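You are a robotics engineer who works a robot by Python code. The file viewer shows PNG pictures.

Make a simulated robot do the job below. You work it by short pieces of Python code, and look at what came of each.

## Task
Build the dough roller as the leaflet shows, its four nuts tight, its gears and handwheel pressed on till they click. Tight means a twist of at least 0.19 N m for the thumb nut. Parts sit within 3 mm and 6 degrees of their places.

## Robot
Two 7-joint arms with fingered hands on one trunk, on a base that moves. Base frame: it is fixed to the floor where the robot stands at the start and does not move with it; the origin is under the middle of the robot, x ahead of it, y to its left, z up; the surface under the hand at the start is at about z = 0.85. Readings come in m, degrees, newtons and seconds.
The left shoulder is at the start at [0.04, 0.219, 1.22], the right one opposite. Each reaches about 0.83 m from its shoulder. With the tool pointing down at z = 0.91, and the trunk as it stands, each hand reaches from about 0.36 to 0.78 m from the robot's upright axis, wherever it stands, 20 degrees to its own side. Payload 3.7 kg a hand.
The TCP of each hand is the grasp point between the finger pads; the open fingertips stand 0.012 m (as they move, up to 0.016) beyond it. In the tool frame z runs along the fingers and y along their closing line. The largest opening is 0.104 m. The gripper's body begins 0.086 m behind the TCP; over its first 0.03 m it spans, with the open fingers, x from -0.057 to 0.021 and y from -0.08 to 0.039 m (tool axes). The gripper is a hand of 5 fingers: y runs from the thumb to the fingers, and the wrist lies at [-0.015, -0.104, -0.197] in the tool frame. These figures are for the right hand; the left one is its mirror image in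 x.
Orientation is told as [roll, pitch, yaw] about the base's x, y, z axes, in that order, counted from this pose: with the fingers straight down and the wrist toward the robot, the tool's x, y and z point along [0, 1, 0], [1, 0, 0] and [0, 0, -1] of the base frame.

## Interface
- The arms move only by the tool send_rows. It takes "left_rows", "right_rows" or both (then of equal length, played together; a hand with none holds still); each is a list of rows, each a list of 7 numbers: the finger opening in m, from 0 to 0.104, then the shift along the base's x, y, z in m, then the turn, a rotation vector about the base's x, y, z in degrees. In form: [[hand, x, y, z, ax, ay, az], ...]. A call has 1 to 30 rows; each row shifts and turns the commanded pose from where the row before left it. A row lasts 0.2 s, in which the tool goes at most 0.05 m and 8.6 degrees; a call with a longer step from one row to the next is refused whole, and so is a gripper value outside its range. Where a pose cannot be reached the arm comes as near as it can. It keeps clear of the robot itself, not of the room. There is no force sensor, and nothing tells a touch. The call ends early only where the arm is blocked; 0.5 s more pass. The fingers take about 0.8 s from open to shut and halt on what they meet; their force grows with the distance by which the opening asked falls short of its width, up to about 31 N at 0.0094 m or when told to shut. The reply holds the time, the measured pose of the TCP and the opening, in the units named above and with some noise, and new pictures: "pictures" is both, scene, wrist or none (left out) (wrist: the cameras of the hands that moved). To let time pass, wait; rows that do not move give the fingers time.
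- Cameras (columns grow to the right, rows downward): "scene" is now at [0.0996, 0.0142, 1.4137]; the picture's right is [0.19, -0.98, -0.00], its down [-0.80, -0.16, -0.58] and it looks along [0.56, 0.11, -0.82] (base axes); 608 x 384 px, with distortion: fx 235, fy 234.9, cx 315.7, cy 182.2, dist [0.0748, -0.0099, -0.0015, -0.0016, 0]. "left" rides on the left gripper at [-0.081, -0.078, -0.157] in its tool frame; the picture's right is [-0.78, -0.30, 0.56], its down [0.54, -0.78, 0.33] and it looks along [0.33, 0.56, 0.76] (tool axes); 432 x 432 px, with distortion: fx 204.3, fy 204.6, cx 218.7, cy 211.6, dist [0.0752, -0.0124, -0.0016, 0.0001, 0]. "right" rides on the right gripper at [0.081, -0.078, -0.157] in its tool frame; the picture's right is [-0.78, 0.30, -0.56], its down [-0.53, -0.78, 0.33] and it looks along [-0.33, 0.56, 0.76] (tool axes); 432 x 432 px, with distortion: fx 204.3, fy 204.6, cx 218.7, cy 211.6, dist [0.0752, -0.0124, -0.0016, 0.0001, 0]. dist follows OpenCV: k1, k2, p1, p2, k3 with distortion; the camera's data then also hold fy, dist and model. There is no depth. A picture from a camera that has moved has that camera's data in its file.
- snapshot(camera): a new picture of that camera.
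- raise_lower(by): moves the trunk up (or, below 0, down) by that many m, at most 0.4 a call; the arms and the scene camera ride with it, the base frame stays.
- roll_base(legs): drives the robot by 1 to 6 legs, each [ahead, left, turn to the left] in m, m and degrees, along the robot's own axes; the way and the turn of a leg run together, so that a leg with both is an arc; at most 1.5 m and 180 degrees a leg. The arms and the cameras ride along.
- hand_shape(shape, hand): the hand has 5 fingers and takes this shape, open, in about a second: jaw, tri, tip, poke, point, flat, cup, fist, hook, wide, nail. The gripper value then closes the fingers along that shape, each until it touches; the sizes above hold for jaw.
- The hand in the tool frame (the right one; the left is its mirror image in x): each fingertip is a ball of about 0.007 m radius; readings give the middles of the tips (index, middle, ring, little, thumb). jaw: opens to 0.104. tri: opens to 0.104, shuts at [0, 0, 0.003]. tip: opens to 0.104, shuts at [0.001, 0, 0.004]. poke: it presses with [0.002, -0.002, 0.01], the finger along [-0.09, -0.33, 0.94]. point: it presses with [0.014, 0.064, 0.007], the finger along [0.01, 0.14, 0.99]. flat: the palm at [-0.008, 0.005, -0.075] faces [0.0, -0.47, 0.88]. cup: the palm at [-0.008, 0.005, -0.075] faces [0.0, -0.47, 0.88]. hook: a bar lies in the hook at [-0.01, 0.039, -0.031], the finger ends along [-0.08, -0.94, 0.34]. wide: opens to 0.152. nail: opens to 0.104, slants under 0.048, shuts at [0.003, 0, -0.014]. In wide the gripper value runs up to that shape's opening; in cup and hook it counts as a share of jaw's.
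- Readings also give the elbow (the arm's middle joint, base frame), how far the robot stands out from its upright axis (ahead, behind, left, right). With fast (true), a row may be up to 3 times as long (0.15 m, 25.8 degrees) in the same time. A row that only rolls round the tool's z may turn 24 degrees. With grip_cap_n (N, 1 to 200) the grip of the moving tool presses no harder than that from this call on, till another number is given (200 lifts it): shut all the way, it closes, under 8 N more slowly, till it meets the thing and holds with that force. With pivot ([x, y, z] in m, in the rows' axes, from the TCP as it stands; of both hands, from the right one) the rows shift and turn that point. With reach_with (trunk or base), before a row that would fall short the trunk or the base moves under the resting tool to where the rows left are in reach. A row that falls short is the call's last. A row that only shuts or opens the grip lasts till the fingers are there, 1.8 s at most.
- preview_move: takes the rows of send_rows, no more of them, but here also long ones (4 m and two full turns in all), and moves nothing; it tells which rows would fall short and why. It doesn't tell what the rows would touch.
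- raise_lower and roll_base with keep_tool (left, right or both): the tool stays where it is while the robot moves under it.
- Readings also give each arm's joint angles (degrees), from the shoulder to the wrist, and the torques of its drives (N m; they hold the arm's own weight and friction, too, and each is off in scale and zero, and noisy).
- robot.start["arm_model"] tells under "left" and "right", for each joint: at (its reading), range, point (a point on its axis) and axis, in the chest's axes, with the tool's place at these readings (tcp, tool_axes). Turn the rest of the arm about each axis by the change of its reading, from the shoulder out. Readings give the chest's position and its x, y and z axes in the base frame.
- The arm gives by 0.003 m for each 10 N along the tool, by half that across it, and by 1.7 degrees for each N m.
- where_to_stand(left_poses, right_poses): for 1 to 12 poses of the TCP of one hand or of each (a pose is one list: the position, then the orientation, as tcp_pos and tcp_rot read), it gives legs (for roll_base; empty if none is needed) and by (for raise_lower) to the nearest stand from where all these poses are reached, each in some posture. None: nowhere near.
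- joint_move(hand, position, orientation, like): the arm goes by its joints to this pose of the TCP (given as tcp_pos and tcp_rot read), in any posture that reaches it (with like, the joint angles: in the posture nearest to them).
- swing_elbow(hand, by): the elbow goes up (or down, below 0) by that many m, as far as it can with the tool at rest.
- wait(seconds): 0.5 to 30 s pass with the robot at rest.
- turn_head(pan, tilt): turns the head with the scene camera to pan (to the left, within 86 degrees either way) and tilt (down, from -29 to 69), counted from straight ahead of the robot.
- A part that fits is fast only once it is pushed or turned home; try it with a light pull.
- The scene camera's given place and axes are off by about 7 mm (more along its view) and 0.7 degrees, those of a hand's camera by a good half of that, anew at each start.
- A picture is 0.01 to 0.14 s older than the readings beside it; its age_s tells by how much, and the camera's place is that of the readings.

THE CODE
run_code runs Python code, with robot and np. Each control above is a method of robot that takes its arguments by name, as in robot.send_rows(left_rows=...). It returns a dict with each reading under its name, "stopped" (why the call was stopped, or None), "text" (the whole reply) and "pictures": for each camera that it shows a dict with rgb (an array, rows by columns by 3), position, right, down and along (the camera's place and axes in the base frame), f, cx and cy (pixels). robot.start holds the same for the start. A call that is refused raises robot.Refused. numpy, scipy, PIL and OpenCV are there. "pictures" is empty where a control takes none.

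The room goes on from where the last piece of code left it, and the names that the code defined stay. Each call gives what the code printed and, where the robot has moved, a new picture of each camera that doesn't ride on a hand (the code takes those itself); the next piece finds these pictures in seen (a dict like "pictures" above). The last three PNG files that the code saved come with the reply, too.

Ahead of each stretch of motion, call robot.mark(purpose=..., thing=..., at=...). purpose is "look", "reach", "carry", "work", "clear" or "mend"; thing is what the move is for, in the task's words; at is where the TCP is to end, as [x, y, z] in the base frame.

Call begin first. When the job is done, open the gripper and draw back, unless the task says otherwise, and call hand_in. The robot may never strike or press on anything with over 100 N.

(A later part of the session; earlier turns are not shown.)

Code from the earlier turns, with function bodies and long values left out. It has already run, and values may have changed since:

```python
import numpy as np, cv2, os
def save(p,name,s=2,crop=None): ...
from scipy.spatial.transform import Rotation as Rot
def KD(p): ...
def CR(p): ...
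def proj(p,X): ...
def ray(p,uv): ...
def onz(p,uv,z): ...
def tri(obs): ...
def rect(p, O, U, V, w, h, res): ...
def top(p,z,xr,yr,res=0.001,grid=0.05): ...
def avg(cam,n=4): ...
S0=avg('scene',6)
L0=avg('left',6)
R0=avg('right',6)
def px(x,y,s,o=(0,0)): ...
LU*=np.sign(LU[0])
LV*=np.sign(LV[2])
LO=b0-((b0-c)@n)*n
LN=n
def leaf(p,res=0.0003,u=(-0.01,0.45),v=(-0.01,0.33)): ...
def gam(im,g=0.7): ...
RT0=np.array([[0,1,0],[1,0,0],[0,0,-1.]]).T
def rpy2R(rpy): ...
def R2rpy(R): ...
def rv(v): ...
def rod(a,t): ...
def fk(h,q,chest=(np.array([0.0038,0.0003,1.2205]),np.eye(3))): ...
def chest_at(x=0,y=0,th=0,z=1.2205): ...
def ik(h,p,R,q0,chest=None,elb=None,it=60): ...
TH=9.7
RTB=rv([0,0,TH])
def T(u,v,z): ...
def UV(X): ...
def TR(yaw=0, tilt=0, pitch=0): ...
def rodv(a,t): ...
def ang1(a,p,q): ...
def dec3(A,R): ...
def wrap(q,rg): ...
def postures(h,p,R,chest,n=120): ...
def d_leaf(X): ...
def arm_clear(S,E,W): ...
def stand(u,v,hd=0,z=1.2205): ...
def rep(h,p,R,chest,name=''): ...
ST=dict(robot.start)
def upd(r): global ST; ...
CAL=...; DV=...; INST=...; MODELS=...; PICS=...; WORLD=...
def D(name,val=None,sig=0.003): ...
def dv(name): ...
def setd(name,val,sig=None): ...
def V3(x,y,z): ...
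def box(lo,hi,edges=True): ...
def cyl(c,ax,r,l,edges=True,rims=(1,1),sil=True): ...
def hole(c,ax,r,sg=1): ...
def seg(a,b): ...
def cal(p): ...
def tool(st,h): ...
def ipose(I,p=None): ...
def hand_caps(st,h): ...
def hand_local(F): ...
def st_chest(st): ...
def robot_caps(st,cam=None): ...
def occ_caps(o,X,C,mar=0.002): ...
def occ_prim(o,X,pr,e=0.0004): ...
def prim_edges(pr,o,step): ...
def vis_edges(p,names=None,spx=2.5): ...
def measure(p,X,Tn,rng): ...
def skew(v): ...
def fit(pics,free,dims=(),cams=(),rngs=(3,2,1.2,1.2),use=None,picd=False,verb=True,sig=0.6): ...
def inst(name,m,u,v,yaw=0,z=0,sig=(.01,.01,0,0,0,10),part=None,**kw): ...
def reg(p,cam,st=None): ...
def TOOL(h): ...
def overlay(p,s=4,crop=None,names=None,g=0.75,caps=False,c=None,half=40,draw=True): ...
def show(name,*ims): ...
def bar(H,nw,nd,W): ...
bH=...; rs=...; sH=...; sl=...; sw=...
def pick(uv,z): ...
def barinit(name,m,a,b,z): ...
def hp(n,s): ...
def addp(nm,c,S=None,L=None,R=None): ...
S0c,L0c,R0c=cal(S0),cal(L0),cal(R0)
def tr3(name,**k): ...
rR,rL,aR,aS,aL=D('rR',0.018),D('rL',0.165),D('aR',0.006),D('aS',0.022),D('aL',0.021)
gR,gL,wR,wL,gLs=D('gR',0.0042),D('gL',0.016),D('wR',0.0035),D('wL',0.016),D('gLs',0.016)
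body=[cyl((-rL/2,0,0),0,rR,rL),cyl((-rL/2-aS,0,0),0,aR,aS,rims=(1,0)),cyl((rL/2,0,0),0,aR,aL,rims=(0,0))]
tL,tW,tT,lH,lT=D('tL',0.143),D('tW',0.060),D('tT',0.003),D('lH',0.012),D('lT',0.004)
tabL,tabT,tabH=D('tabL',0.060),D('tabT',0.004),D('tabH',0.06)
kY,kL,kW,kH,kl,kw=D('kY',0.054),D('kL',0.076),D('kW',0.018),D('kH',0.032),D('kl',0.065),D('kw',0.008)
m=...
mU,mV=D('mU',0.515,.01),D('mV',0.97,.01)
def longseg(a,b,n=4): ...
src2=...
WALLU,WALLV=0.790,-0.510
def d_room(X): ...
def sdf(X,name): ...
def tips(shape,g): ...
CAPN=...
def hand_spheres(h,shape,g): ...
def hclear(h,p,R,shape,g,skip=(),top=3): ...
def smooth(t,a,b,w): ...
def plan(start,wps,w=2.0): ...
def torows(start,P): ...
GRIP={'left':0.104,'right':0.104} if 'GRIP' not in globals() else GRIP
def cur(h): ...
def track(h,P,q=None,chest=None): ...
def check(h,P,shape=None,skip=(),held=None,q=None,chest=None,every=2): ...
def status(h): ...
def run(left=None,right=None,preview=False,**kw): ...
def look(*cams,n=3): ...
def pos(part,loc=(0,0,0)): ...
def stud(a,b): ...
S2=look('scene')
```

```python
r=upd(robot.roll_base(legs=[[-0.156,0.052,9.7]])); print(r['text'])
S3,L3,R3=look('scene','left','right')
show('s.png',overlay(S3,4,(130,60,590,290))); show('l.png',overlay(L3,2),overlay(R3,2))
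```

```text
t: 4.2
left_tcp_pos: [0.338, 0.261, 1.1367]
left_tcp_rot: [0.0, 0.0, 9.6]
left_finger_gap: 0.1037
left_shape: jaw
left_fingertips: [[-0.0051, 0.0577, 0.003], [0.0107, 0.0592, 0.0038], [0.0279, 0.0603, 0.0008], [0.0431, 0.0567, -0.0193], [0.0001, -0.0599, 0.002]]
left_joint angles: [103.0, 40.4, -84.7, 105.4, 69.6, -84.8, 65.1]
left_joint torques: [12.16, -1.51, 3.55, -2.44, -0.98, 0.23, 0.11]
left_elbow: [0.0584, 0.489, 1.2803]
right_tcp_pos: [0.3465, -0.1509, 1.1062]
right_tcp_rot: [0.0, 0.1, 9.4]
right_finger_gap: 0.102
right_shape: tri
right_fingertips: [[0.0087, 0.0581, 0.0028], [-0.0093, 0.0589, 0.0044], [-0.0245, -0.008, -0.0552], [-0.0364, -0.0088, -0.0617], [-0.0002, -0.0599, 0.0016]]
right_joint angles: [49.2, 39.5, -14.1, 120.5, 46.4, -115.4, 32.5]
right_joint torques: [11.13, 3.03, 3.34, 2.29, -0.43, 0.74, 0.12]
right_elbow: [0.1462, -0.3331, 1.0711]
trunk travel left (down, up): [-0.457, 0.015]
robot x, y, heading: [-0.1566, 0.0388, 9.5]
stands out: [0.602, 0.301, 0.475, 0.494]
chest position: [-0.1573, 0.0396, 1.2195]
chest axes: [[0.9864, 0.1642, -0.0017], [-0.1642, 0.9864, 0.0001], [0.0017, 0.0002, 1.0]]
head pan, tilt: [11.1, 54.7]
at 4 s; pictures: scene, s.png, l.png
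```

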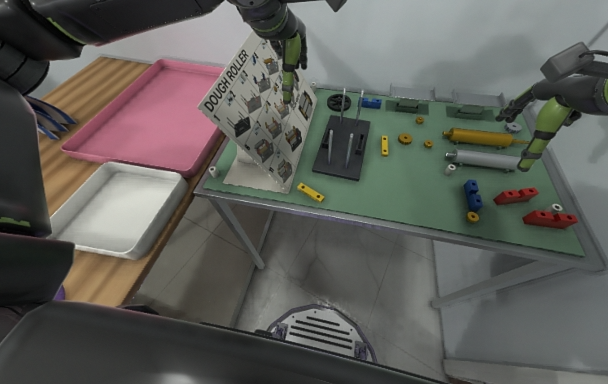

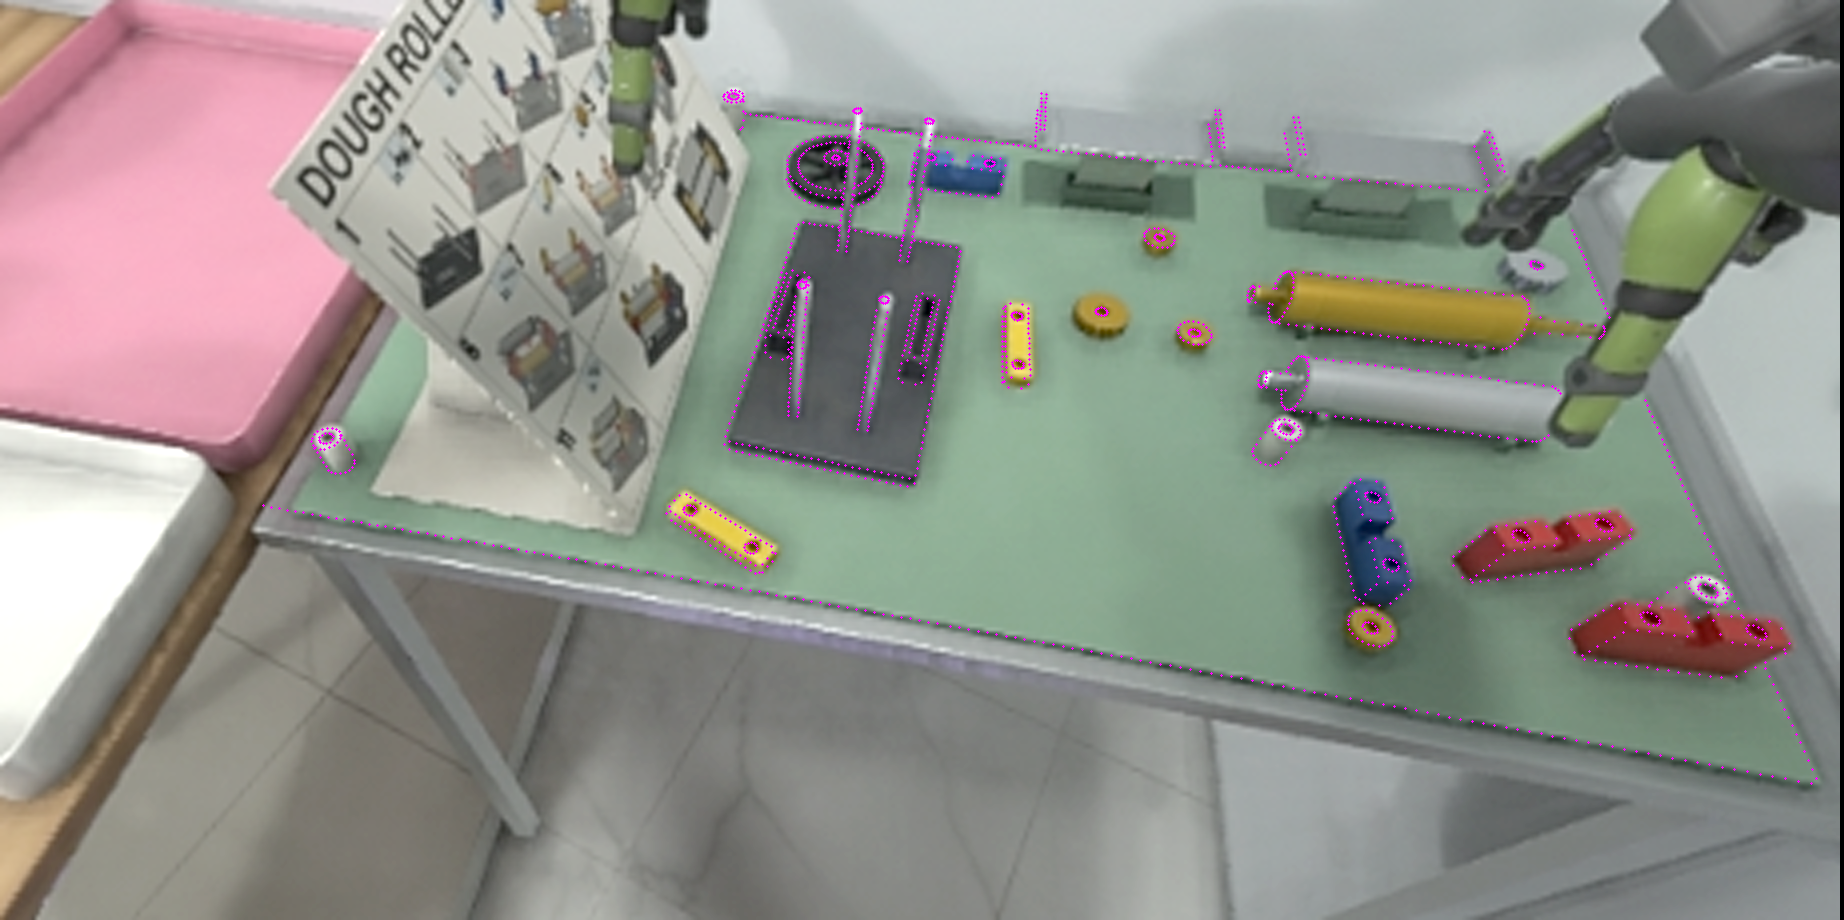

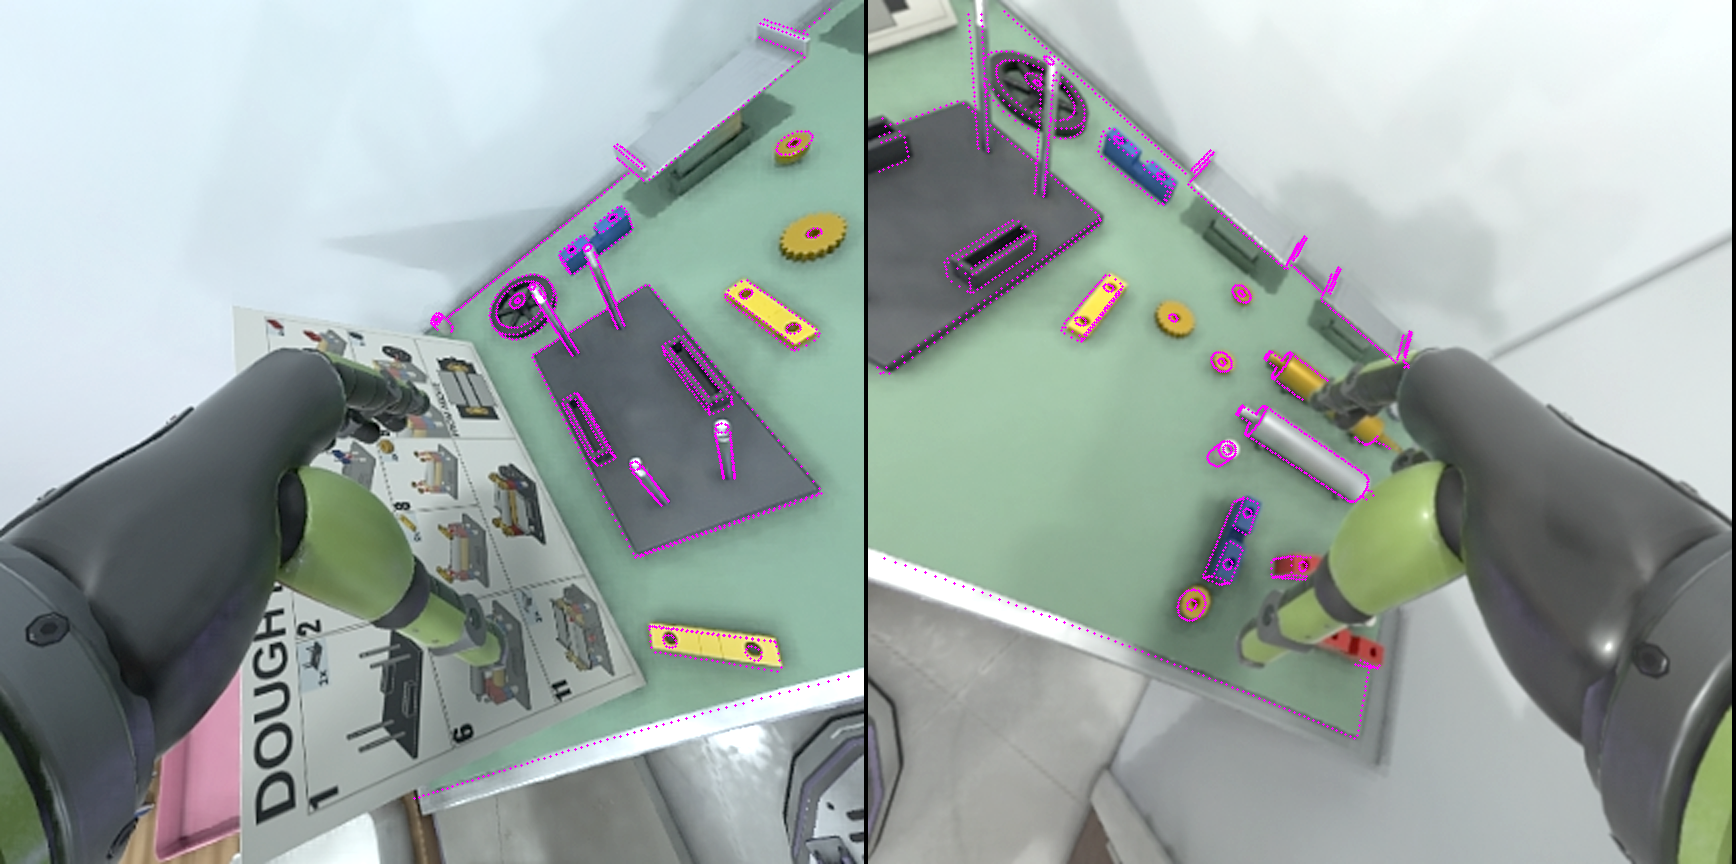

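```python
LW,LH=0.430,0.306
fit(PICS,list(INST),'all',CAL.keys(),rngs=(2,1.5,1.2,1.0),picd=True)
for p in PICS: print(p['cam'],(p['d'][:3]*1e3).round(2),np.degrees(p['d'][3:]).round(3))
S2c,S3c,L3c=cal(S2),cal(S3),cal(L3)
X,e=tri([(S2c,px(110,1245,5,(60,0))),(S3c,px(237,447,4,(130,60)))]); print('pink corner',UV(X),e)
X,e=tri([(S2c,px(530,217,5,(60,0))),(L3c,px(233,307,2))]); print('leaf top far',UV(X),e,(X-LO)@LU,(X-LO)@LV,(X-LO)@LN)
X,e=tri([(S2c,np.array([49.,191])),(S3c,px(271,190,4,(130,60)))]); print('leaf top near',UV(X),e,(X-LO)@LU,(X-LO)@LV,(X-LO)@LN)
X,e=tri([(S2c,px(970,645,5,(60,0))),(L3c,px(474,341,2))]); print('leaf bot far',UV(X),e,(X-LO)@LU,(X-LO)@LV,(X-LO)@LN)
X,e=tri([(S2c,px(812,1272,5,(60,0))),(L3c,px(643,684,2))]); print('leaf bot near',UV(X),e,(X-LO)@LU,(X-LO)@LV,(X-LO)@LN)
for a in [(190,180),(120,300),(47,237),(143,250),(105,163),(40,120)]: print(a,UV(onz(S3c,a,0.85)))
save(gam(leaf(L3c,0.0003,(-0.01,0.44),(-0.01,0.31))),'l.png',1)
show('s.png',overlay(S3,5,(0,40,280,310),draw=False))
```

```text
dims zt=857.2(2.7) blueH=27.4(0.3) nw=13.5(0.4) nd=12.0(3.0) barW=17.7(0.1) barL=79.7(0.3) sw=52.1(0.1) rh=4.3(0.1) redH=40.6(0.3) capH=11.1(0.3) capW=17.9(0.2) spR=9.5(0.1) spH=29.6(0.4) spr=4.3(0.1) nutR=12.3(0.1) nutH=14.4(0.3) nutr=4.0(0.1) gearR=20.0(3.0) gearH=11.6(0.5) gearr=4.4(0.1) bL=249.2(0.5) bW=139.2(0.3) bH=12.2(0.3) sl=184.2(0.4) rs=3.6(0.1) sH=143.0(0.4) rR=19.4(0.1) rL=159.2(0.4) aR=5.8(0.2) aS=21.8(0.2) aL=22.9(1.9) gR=4.1(0.4) gL=17.7(2.3) wR=4.5(0.6) wL=17.7(2.3) gLs=16.1(1.9) tL=143.7(0.4) tW=60.2(2.9) tT=1.1(0.7) lH=13.3(0.5) lT=3.6(0.2) tabL=60.0(3.0) tabT=4.0(3.0) tabH=60.0(3.0) whR=43.9(0.1) whH=11.4(0.3) whr=33.9(0.2) hubR=10.8(0.3) hubH=8.7(0.3) hubr=3.4(0.3) kY=52.1(0.1) kL=71.7(0.4) kW=18.0(0.2) kH=34.9(0.3) kl=62.6(0.9) kw=9.4(0.2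) tipR=3.2(0.1) mU=519.3(0.9) mV=968.6(9.0)
scene [ 0.9 -5.   2.9] [-0.49  0.12  0.16] sd [1.4 1.7 2.4] [0.04 0.06 0.08]
left [-1.2 -1.4  3.6] [ 0.14  0.03 -0.17] sd [1.8 1.6 2.4] [0.07 0.06 0.08]
right [-3.2 -3.2  0.7] [0.19 0.25 0.11] sd [1.7 1.4 2.3] [0.07 0.06 0.07]
blue1 uvz [ 360.2 -265.4  857.2] rpy [-0.   0.   1.6] sd [1.36 1.27 0.  ] [0.  0.  0.2] n 311 mad 0.14
blue2 uvz [701.2  23.4 857.2] rpy [-0.   0.  89.7] sd [1.91 1.78 0.  ] [0.  0.  0.4] n 323 mad 0.10
red1 uvz [ 369.6 -361.3  857.2] rpy [ -0.   -0.  109.4] sd [1.32 1.24 0.  ] [0.  0.  0.2] n 298 mad 0.13
red2 uvz [ 314.5 -416.7  857.2] rpy [-0. -0. 92.] sd [1.25 1.18 0.  ] [0.  0.  0.2] n 258 mad 0.13
cap1 uvz [507.2 -36.6 857.2] rpy [ 0.  -0.   2.6] sd [1.65 1.54 0.  ] [0.  0.  0.2] n 359 mad 0.12
cap2 uvz [292.1 158.2 857.2] rpy [-0.   0.  64.9] sd [1.64 1.59 0.  ] [0.  0.  0.3] n 245 mad 0.13
spA uvz [ 434.1 -216.8  857.2] rpy [-0.  0.  0.] sd [1.46 1.36 0.  ] [0. 0. 0.] n 188 mad 0.15
spB uvz [ 347.9 -438.3  857.2] rpy [-0. -0. -0.] sd [1.29 1.24 0.  ] [0. 0. 0.] n 108 mad 0.10
spC uvz [755.6 239.2 857.2] rpy [-0. -0. -0.] sd [2.22 2.04 0.  ] [0. 0. 0.] n 145 mad 0.19
spD uvz [303.7 440.1 857.2] rpy [-0. -0.  0.] sd [2.   1.98 0.  ] [0. 0. 0.] n 77 mad 0.15
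nutA uvz [ 534.9 -169.6  857.2] rpy [-0. -0.  0.] sd [1.59 1.48 0.  ] [0. 0. 0.] n 169 mad 0.12
nutB uvz [ 642.9 -148.8  857.2] rpy [-0. -0.  0.] sd [1.73 1.6  0.  ] [0. 0. 0.] n 189 mad 0.15
nutC uvz [ 293.8 -254.   857.2] rpy [-0. -0.  0.] sd [1.3  1.23 0.  ] [0. 0. 0.] n 153 mad 0.14
nutD uvz [ 732.9 -439.7  857.2] rpy [-0. -0.  0.] sd [1.81 1.67 0.  ] [0. 0. 0.] n 82 mad 0.19
gearG uvz [ 549.2 -100.8  857.2] rpy [-0.  0. -0.] sd [1.66 1.54 0.  ] [0. 0. 0.] n 84 mad 0.11
gearS uvz [ 657.4 -435.3  857.2] rpy [0. 0. 0.] sd [1.75 1.62 0.  ] [0. 0. 0.] n 48 mad 0.05
base uvz [487.2  92.  857.2] rpy [-0. -0. -4.] sd [1.74 1.64 0.  ] [0.  0.  0.1] n 2251 mad 0.20
gold uvz [ 578.3 -313.7  878. ] rpy [  0.    0.  -90.8] sd [1.58 1.47 0.49] [0.  0.  0.2] n 451 mad 0.19
silver uvz [ 489.2 -313.7  875.6] rpy [ -0.   -0.  -90.6] sd [1.47 1.37 0.5 ] [0.  0.  0.1] n 467 mad 0.22
tray1 uvz [ 706.1 -105.7  921.2] rpy [ 0.7  0.1 89.4] sd [2.29 1.69 0.59] [0.2 0.5 0.2] n 381 mad 0.17
tray2 uvz [ 703.3 -305.4  921.9] rpy [ 0.2 -0.4 89.9] sd [2.25 1.61 0.72] [0.3 0.7 0.4] n 269 mad 0.19
wheel uvz [696.2 132.7 857.2] rpy [-0. -0.  0.] sd [2.   1.86 0.  ] [0. 0. 0.] n 711 mad 0.11
mat uvz [512.6   2.6 857.2] rpy [ 0.  -0.  -0.7] sd [1.68 4.61 0.  ] [0.  0.  0.1] n 1000 mad 0.14
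scene [-0.01  0.02 -0.01] [-0.008 -0.005  0.004]
left [0.04 0.08 0.18] [-0.037 -0.01  -0.001]
right [ 0.19 -0.1  -0.07] [0.023 0.045 0.022]
scene [ 0.    0.02 -0.04] [-0.006  0.001 -0.001]
scene [ 0.   -0.04  0.05] [ 0.013  0.004 -0.003]
left [-0.05 -0.09 -0.18] [ 0.038  0.01  -0.   ]
right [-0.2   0.09  0.07] [-0.022 -0.044 -0.021]
pink corner [0.2775 0.4894 0.9002] [array([1.5, 0.9]), array([-0.9, -1. ])]
leaf top far [0.7208 0.3768 1.1104] [array([-0.3,  0. ]), array([ 0.2, -0.2])] 0.4413814603074841 0.29601816781595436 -0.01645867317028184
leaf top near [0.2887 0.3741 1.1144] [array([0.5, 0.3]), array([-0.2, -0.3])] 0.009292015451786408 0.298582391441782 -0.01283893709420563
leaf bot far [0.6696 0.2046 0.8921] [array([ 0.2, -0.3]), array([0. , 0.5])] 0.3899342996957351 0.022049971036669162 0.030545106919396044
leaf bot near [0.2809 0.2205 0.8572] [array([-0.3,  0.1]), array([ 0.2, -0.3])] 0.0012829059214866552 -0.0007956170956447307 -0.0006065142294974899
(190, 180) [0.278  0.5075 0.85  ]
(120, 300) [-0.0307  0.495   0.85  ]
(47, 237) [0.0654 0.7428 0.85  ]
(143, 250) [0.0715 0.5139 0.85  ]
(105, 163) [0.29   0.7694 0.85  ]
(40, 120) [0.4123 1.0742 0.85  ]
at 4 s; pictures: l.png, s.png
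```

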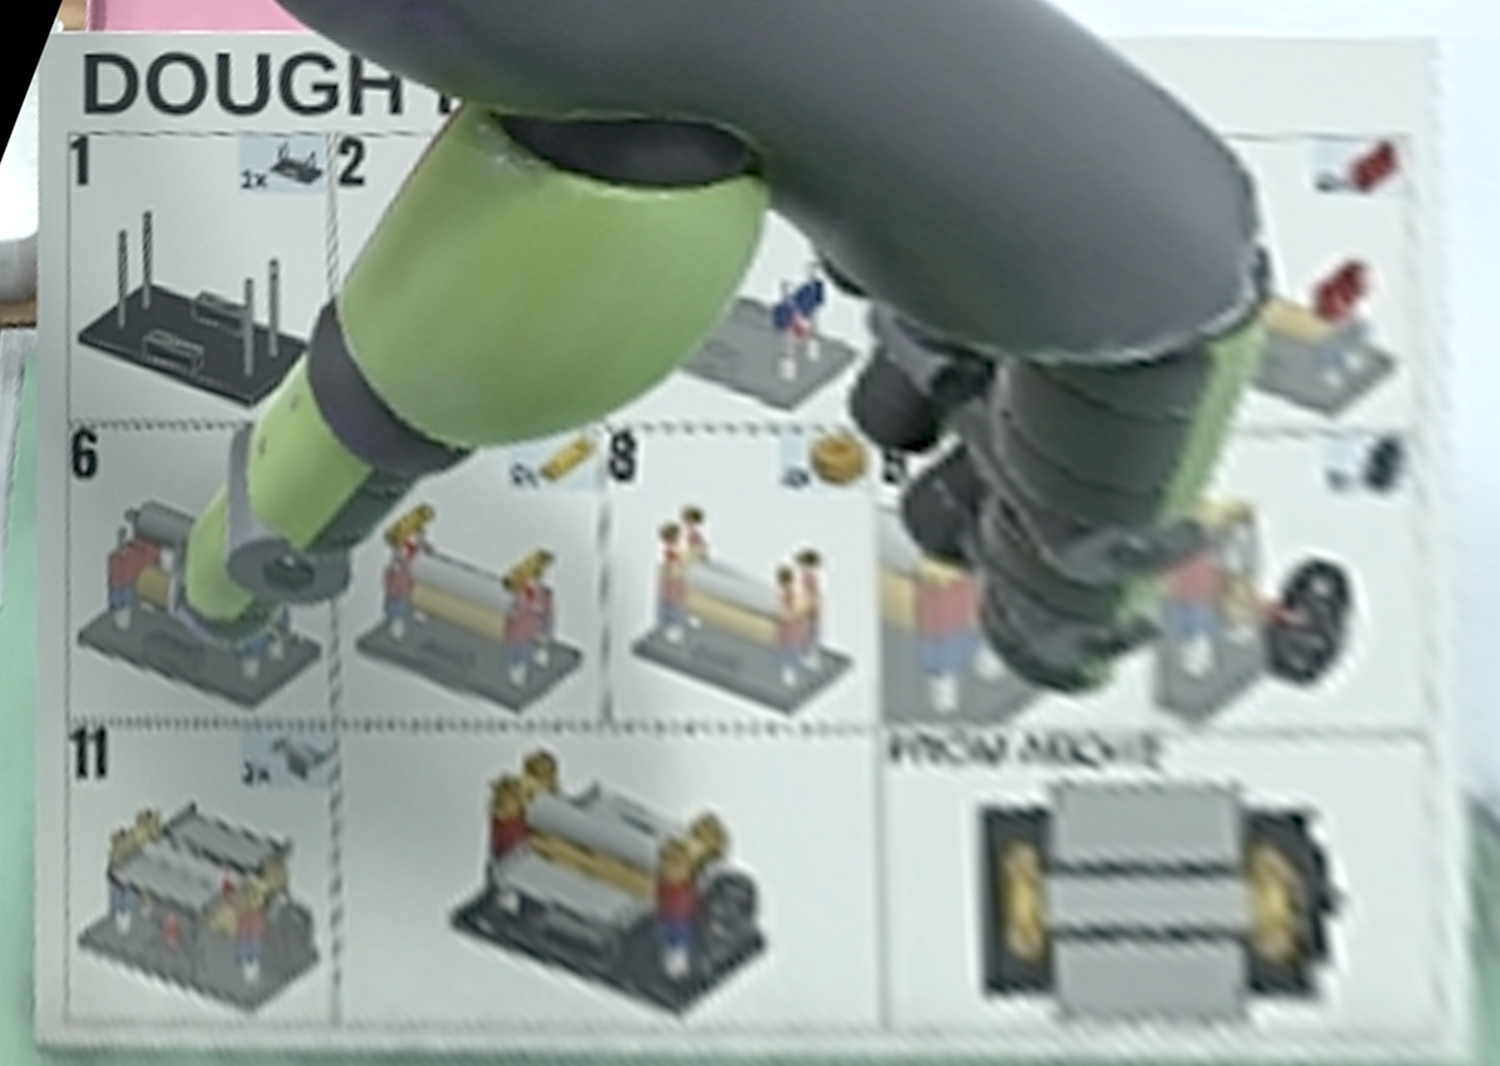

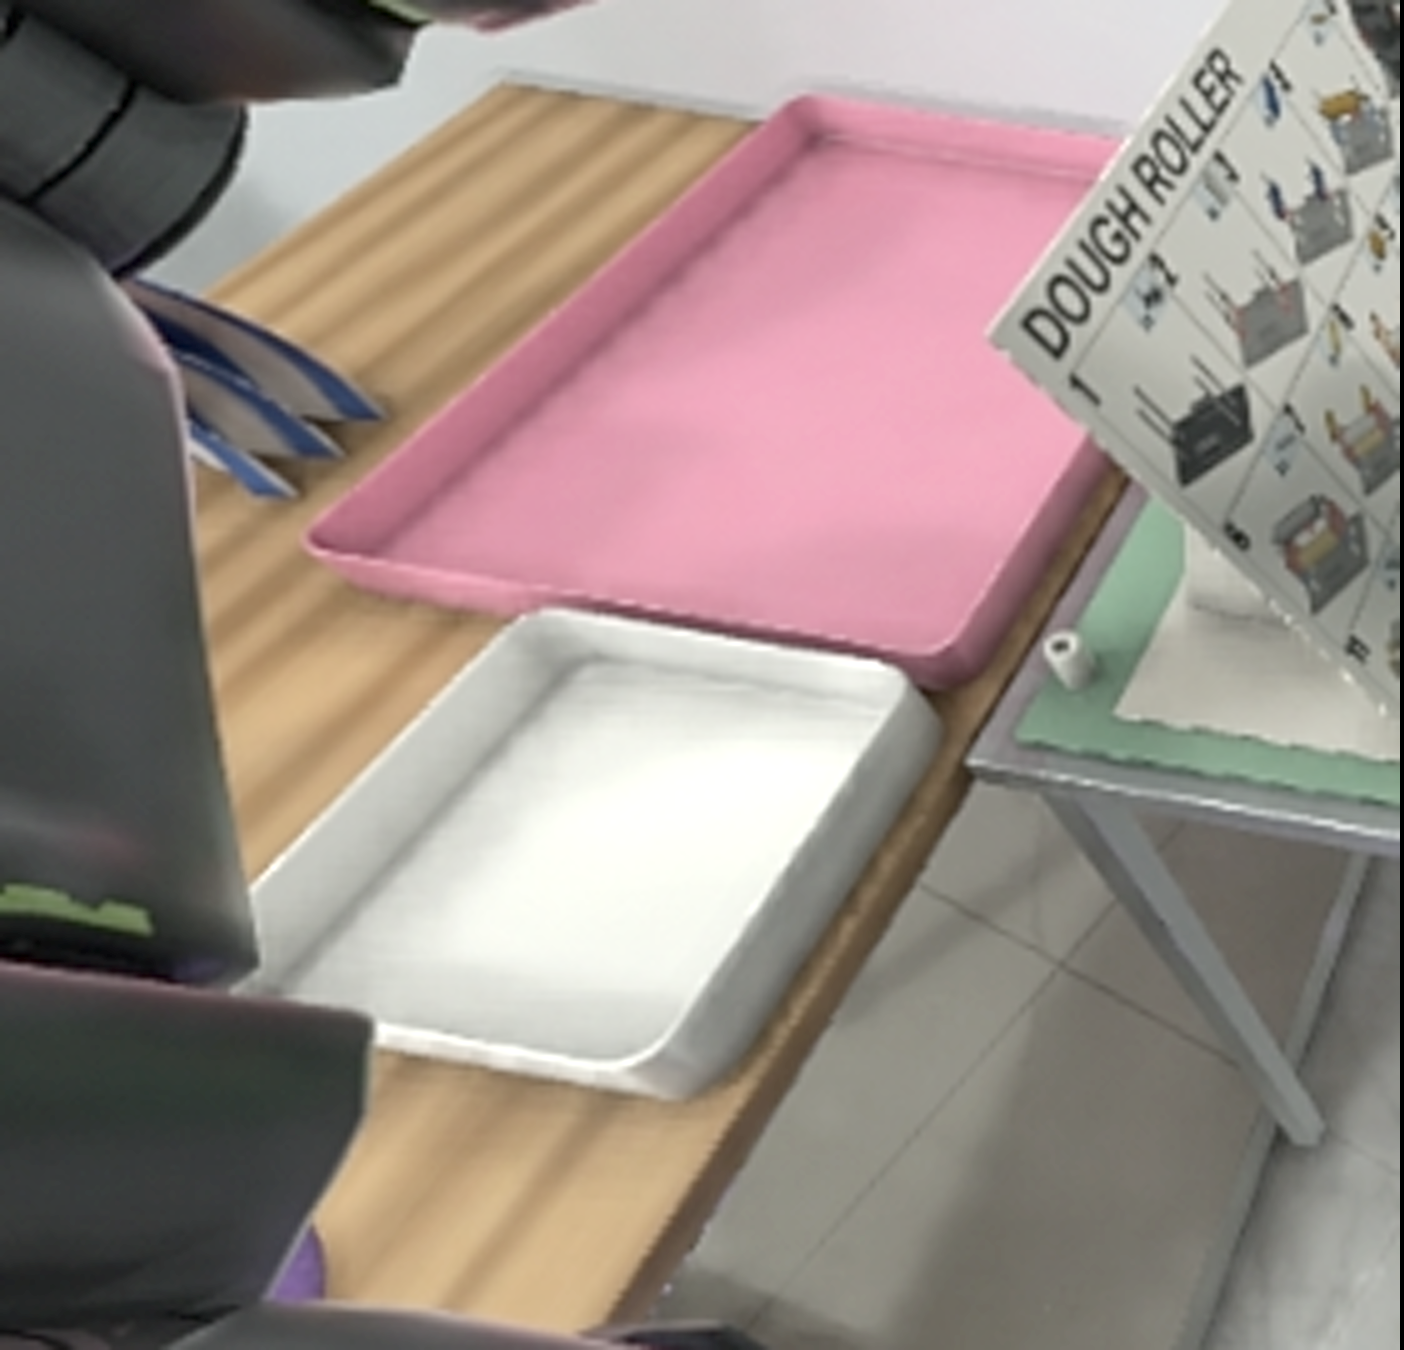

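```python
Rl=rv([0,0,TH-0.5]); LO=T(0.283,0.222,0.857); LU=Rl@np.array([1.,0,0]); LV=Rl@np.array([0,0.5075,0.8616]); LN=np.cross(LU,LV); LN*=np.sign(LN[2]); LW,LH=0.434,0.303
def d_room(X):
    Y=UV(X); dt=np.hypot(np.maximum(0,0.222-Y[...,0]),np.maximum(0,Y[...,2]-dv('zt'))); dc=np.hypot(np.maximum(0,0.487-Y[...,1]),np.maximum(0,Y[...,2]-0.905))
    return np.stack([d_leaf(X),Y[...,1]-WALLV,WALLU-Y[...,0],np.minimum(dt,dc)],-1)
g=pos('spA',(0,0,0.0245)); RA=TR(25)
print(hclear('right',g,RA,'tri',0.036,skip=('spA',)))
P=plan(cur('right'),[dict(p=g+[0,0,0.05],R=RA,g=0.040)])
check('right',P); run(right=P,preview=True)
robot.mark(purpose='reach',thing='spacer',at=list(g))
r=run(right=P); print(r['right_fingertips'])
Ra,Sa=look('right','scene')
fit(PICS,list(INST),'all',CAL.keys(),rngs=(2,1.2,1.0),picd=True,verb=['spA','base'])
show('r.png',overlay(Ra,4,(0,20,330,400)))
```

```text
[(13.5, 'table', 'mid2'), (15.3, 'silver', 'mid2'), (20.6, 'blue1', 'thb2')]
0 [ 321. -208. 1099.] g101 E [  83. -353. 1069.] q [  48.   40.  -14.  119.   46. -113.   31.] arm [565.  95. 528. 192.] [(206.5, 'spA', 'mid2'), (207.5, 'blue1', 'mid2')] 
2 [ 355. -210. 1049.] g83 E [  67. -353. 1050.] q [  42.   40.  -15.  111.   45. -100.   20.] arm [550.  95. 491. 185.] [(152.6, 'spA', 'mid2'), (159.1, 'blue1', 'mid2')] 
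4 [ 395. -214.  989.] g61 E [  63. -344. 1036.] q [ 39.  38. -18.  99.  47. -87.   6.] arm [532. 104. 445. 176.] [(91.0, 'spA', 'mid2'), (98.8, 'silver', 'mid2')] 
6 [ 429. -216.  938.] g43 E [  72. -329. 1031.] q [ 40.  35. -20.  85.  49. -77.  -9.] arm [519. 119. 405. 159.] [(43.2, 'spA', 'mid2'), (44.7, 'silver', 'mid2')] 
7 [ 434. -217.  932.] g40 E [  74. -327. 1031.] q [ 41.  34. -21.  83.  50. -76. -11.] arm [517. 121. 399. 156.] [(37.6, 'silver', 'mid2'), (38.0, 'spA', 'mid2')] 
8 rows: every row is in reach
["right joints allow a turn about the tool's z of: [150.0, -70.0]"]
right uvz [ 433.5 -215.9  931.1] rpy [-0.1 -0.1 24.9] gap 0.0387 E [  70. -338. 1038.] q [41.3, 37.3, -24.6, 85.1, 52.2, -73.9, -7.6] t 6.3
   off [-0.6  0.9 -0.6] [-0.  -0.1 -0.1]
[[0.0081, 0.0222, 0.0032], [-0.0088, 0.0255, 0.0016], [-0.0247, -0.0073, -0.0566], [-0.0367, -0.0086, -0.0626], [0.0001, -0.021, 0.0008]]
dims zt=858.9(2.5) blueH=27.4(0.2) nw=13.2(0.3) nd=12.0(3.0) barW=17.7(0.1) barL=79.5(0.2) sw=52.0(0.1) rh=4.4(0.0) redH=40.5(0.3) capH=11.3(0.2) capW=18.0(0.1) spR=9.5(0.1) spH=29.6(0.3) spr=4.4(0.1) nutR=12.3(0.1) nutH=14.4(0.2) nutr=4.0(0.1) gearR=20.0(3.0) gearH=11.8(0.4) gearr=4.4(0.1) bL=248.1(0.3) bW=138.8(0.2) bH=12.5(0.2) sl=183.8(0.3) rs=3.6(0.0) sH=143.0(0.3) rR=19.3(0.1) rL=158.9(0.3) aR=5.7(0.2) aS=21.5(0.2) aL=22.9(1.9) gR=3.9(0.3) gL=17.6(2.3) wR=4.5(0.6) wL=17.6(2.3) gLs=16.3(1.9) tL=143.4(0.3) tW=60.5(2.9) tT=1.7(0.7) lH=12.5(0.6) lT=3.6(0.1) tabL=60.0(3.0) tabT=4.0(3.0) tabH=60.0(3.0) whR=43.7(0.1) whH=11.5(0.2) whr=33.7(0.2) hubR=10.8(0.3) hubH=8.6(0.2) hubr=3.4(0.2) kY=51.9(0.1) kL=71.4(0.3) kW=18.1(0.2) kH=35.0(0.2) kl=62.2(0.8) kw=9.2(0.2) tipR=3.2(0.1) mU=517.3(0.5) mV=968.6(8.9)
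scene [ 2.2 -4.3  1.9] [-0.52  0.1   0.13] sd [0.6 1.5 2.1] [0.04 0.05 0.06]
left [ 0.2 -0.9  1. ] [ 0.05  0.04 -0.2 ] sd [1.4 1.  2. ] [0.06 0.05 0.06]
right [-2.6 -1.5 -0.5] [0.17 0.2  0.05] sd [1.4 0.9 1.9] [0.05 0.05 0.06]
spA uvz [ 431.6 -217.3  858.9] rpy [-0.  0. -0.] sd [0.58 0.55 0.  ] [0. 0. 0.] n 281 mad 0.15
base uvz [484.2  90.6 858.9] rpy [-0.   0.  -3.9] sd [0.71 0.62 0.  ] [0.  0.  0.1] n 2742 mad 0.21
at 6 s; pictures: scene, r.png
```

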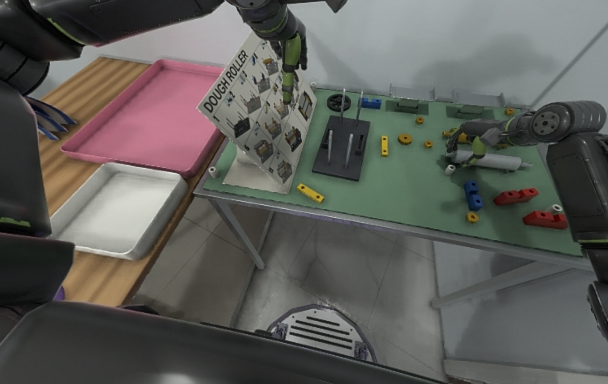

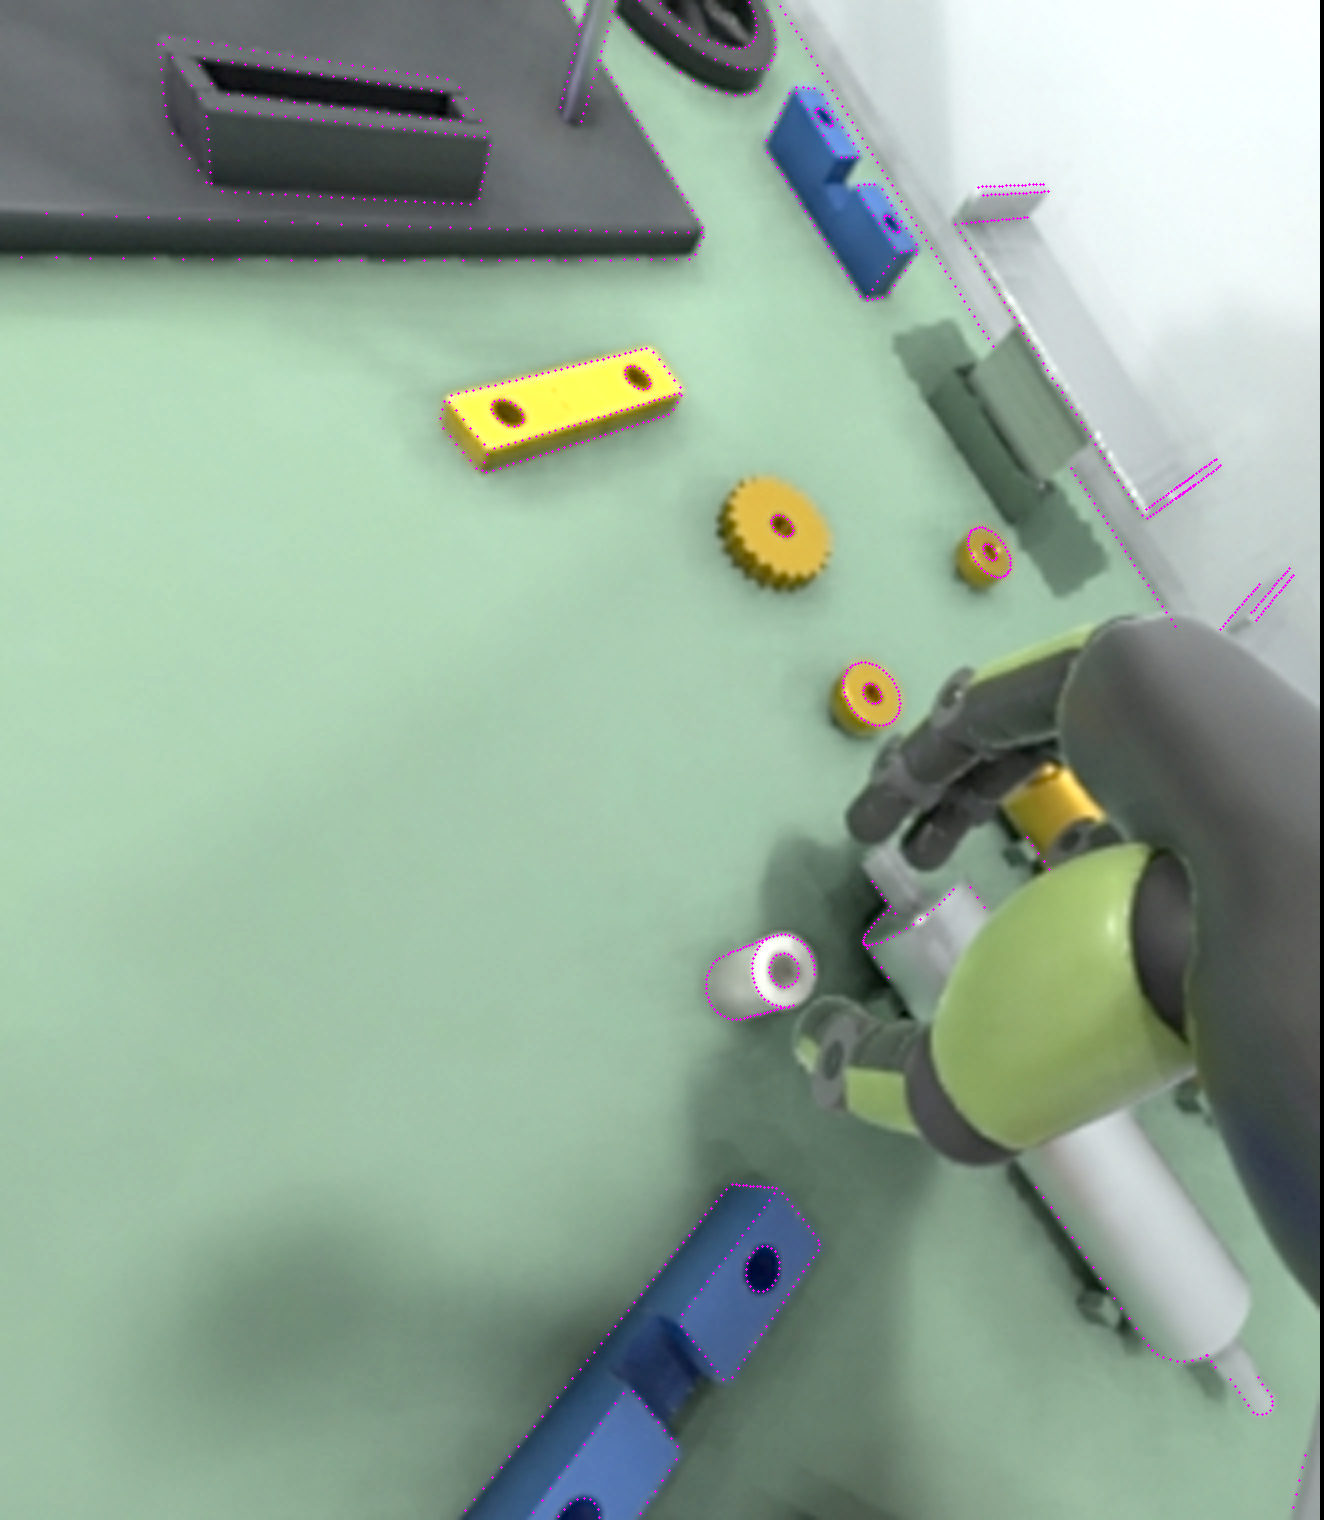

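```python
def tipov(p,h,s=10,half=45,c=None,draw=True):
    a,B=p['tools'][h]; q=cal(p); c=a if c is None else c; uv0=proj(q,c)[0]; H,W=p['rgb'].shape[:2]
    x0=int(np.clip(uv0[0]-half,0,W-2*half)); y0=int(np.clip(uv0[1]-half,0,H-2*half)); im=overlay(p,s,(x0,y0,x0+2*half,y0+2*half),draw=draw)
    f=lambda uv:tuple(int(v) for v in np.round(((uv-[x0,y0])+.5)*s-.5))
    for F in p['st'][h+'_fingertips']:
        X=a+B@np.array(F); z=np.linalg.norm(X-q['position']); cv2.circle(im,f(proj(q,X)[0]),int(0.007/z*p['f']*s),(0,255,255),1)
    cv2.drawMarker(im,f(proj(q,a)[0]),(255,0,0),cv2.MARKER_CROSS,15,1); return im
show('r.png',tipov(Ra,'right',9,50),tipov(Sa,'right',11,40))
show('r2.png',tipov(R3,'right',6,100),tipov(L3,'left',3,130))
print(r['text'])
```

```text
t: 6.3
left_tcp_pos: [0.3385, 0.2608, 1.1367]
left_tcp_rot: [0.1, 0.1, 9.5]
left_finger_gap: 0.1037
left_shape: jaw
left_fingertips: [[-0.0051, 0.0577, 0.003], [0.0107, 0.0592, 0.0038], [0.0279, 0.0603, 0.0008], [0.0431, 0.0567, -0.0193], [0.0001, -0.0599, 0.002]]
left_joint angles: [102.9, 40.5, -84.7, 105.7, 69.5, -84.9, 65.3]
left_joint torques: [12.96, -1.57, 4.02, -2.58, -1.0, 0.25, 0.09]
left_elbow: [0.0562, 0.4902, 1.2774]
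right_tcp_pos: [0.4637, -0.1398, 0.9311]
right_tcp_rot: [-0.1, -0.1, 34.6]
right_finger_gap: 0.0387
right_shape: tri
right_fingertips: [[0.0081, 0.0222, 0.0032], [-0.0088, 0.0255, 0.0016], [-0.0247, -0.0073, -0.0566], [-0.0367, -0.0086, -0.0626], [0.0001, -0.021, 0.0008]]
right_joint angles: [41.3, 37.3, -24.6, 85.1, 52.2, -73.9, -7.6]
right_joint torques: [13.3, 4.52, 4.39, 4.73, 0.18, 0.65, 0.05]
right_elbow: [0.126, -0.3216, 1.0381]
right joints allow a turn about the tool's z of: [150.0, -70.0]
trunk travel left (down, up): [-0.457, 0.015]
robot x, y, heading: [-0.1565, 0.0388, 9.4]
stands out: [0.65, 0.299, 0.475, 0.48]
chest position: [-0.1552, 0.0382, 1.2213]
chest axes: [[0.9864, 0.1641, -0.0029], [-0.1641, 0.9864, 0.0003], [0.0029, 0.0002, 1.0]]
head pan, tilt: [11.1, 54.7]
at 6 s; pictures: r.png, r2.png
```

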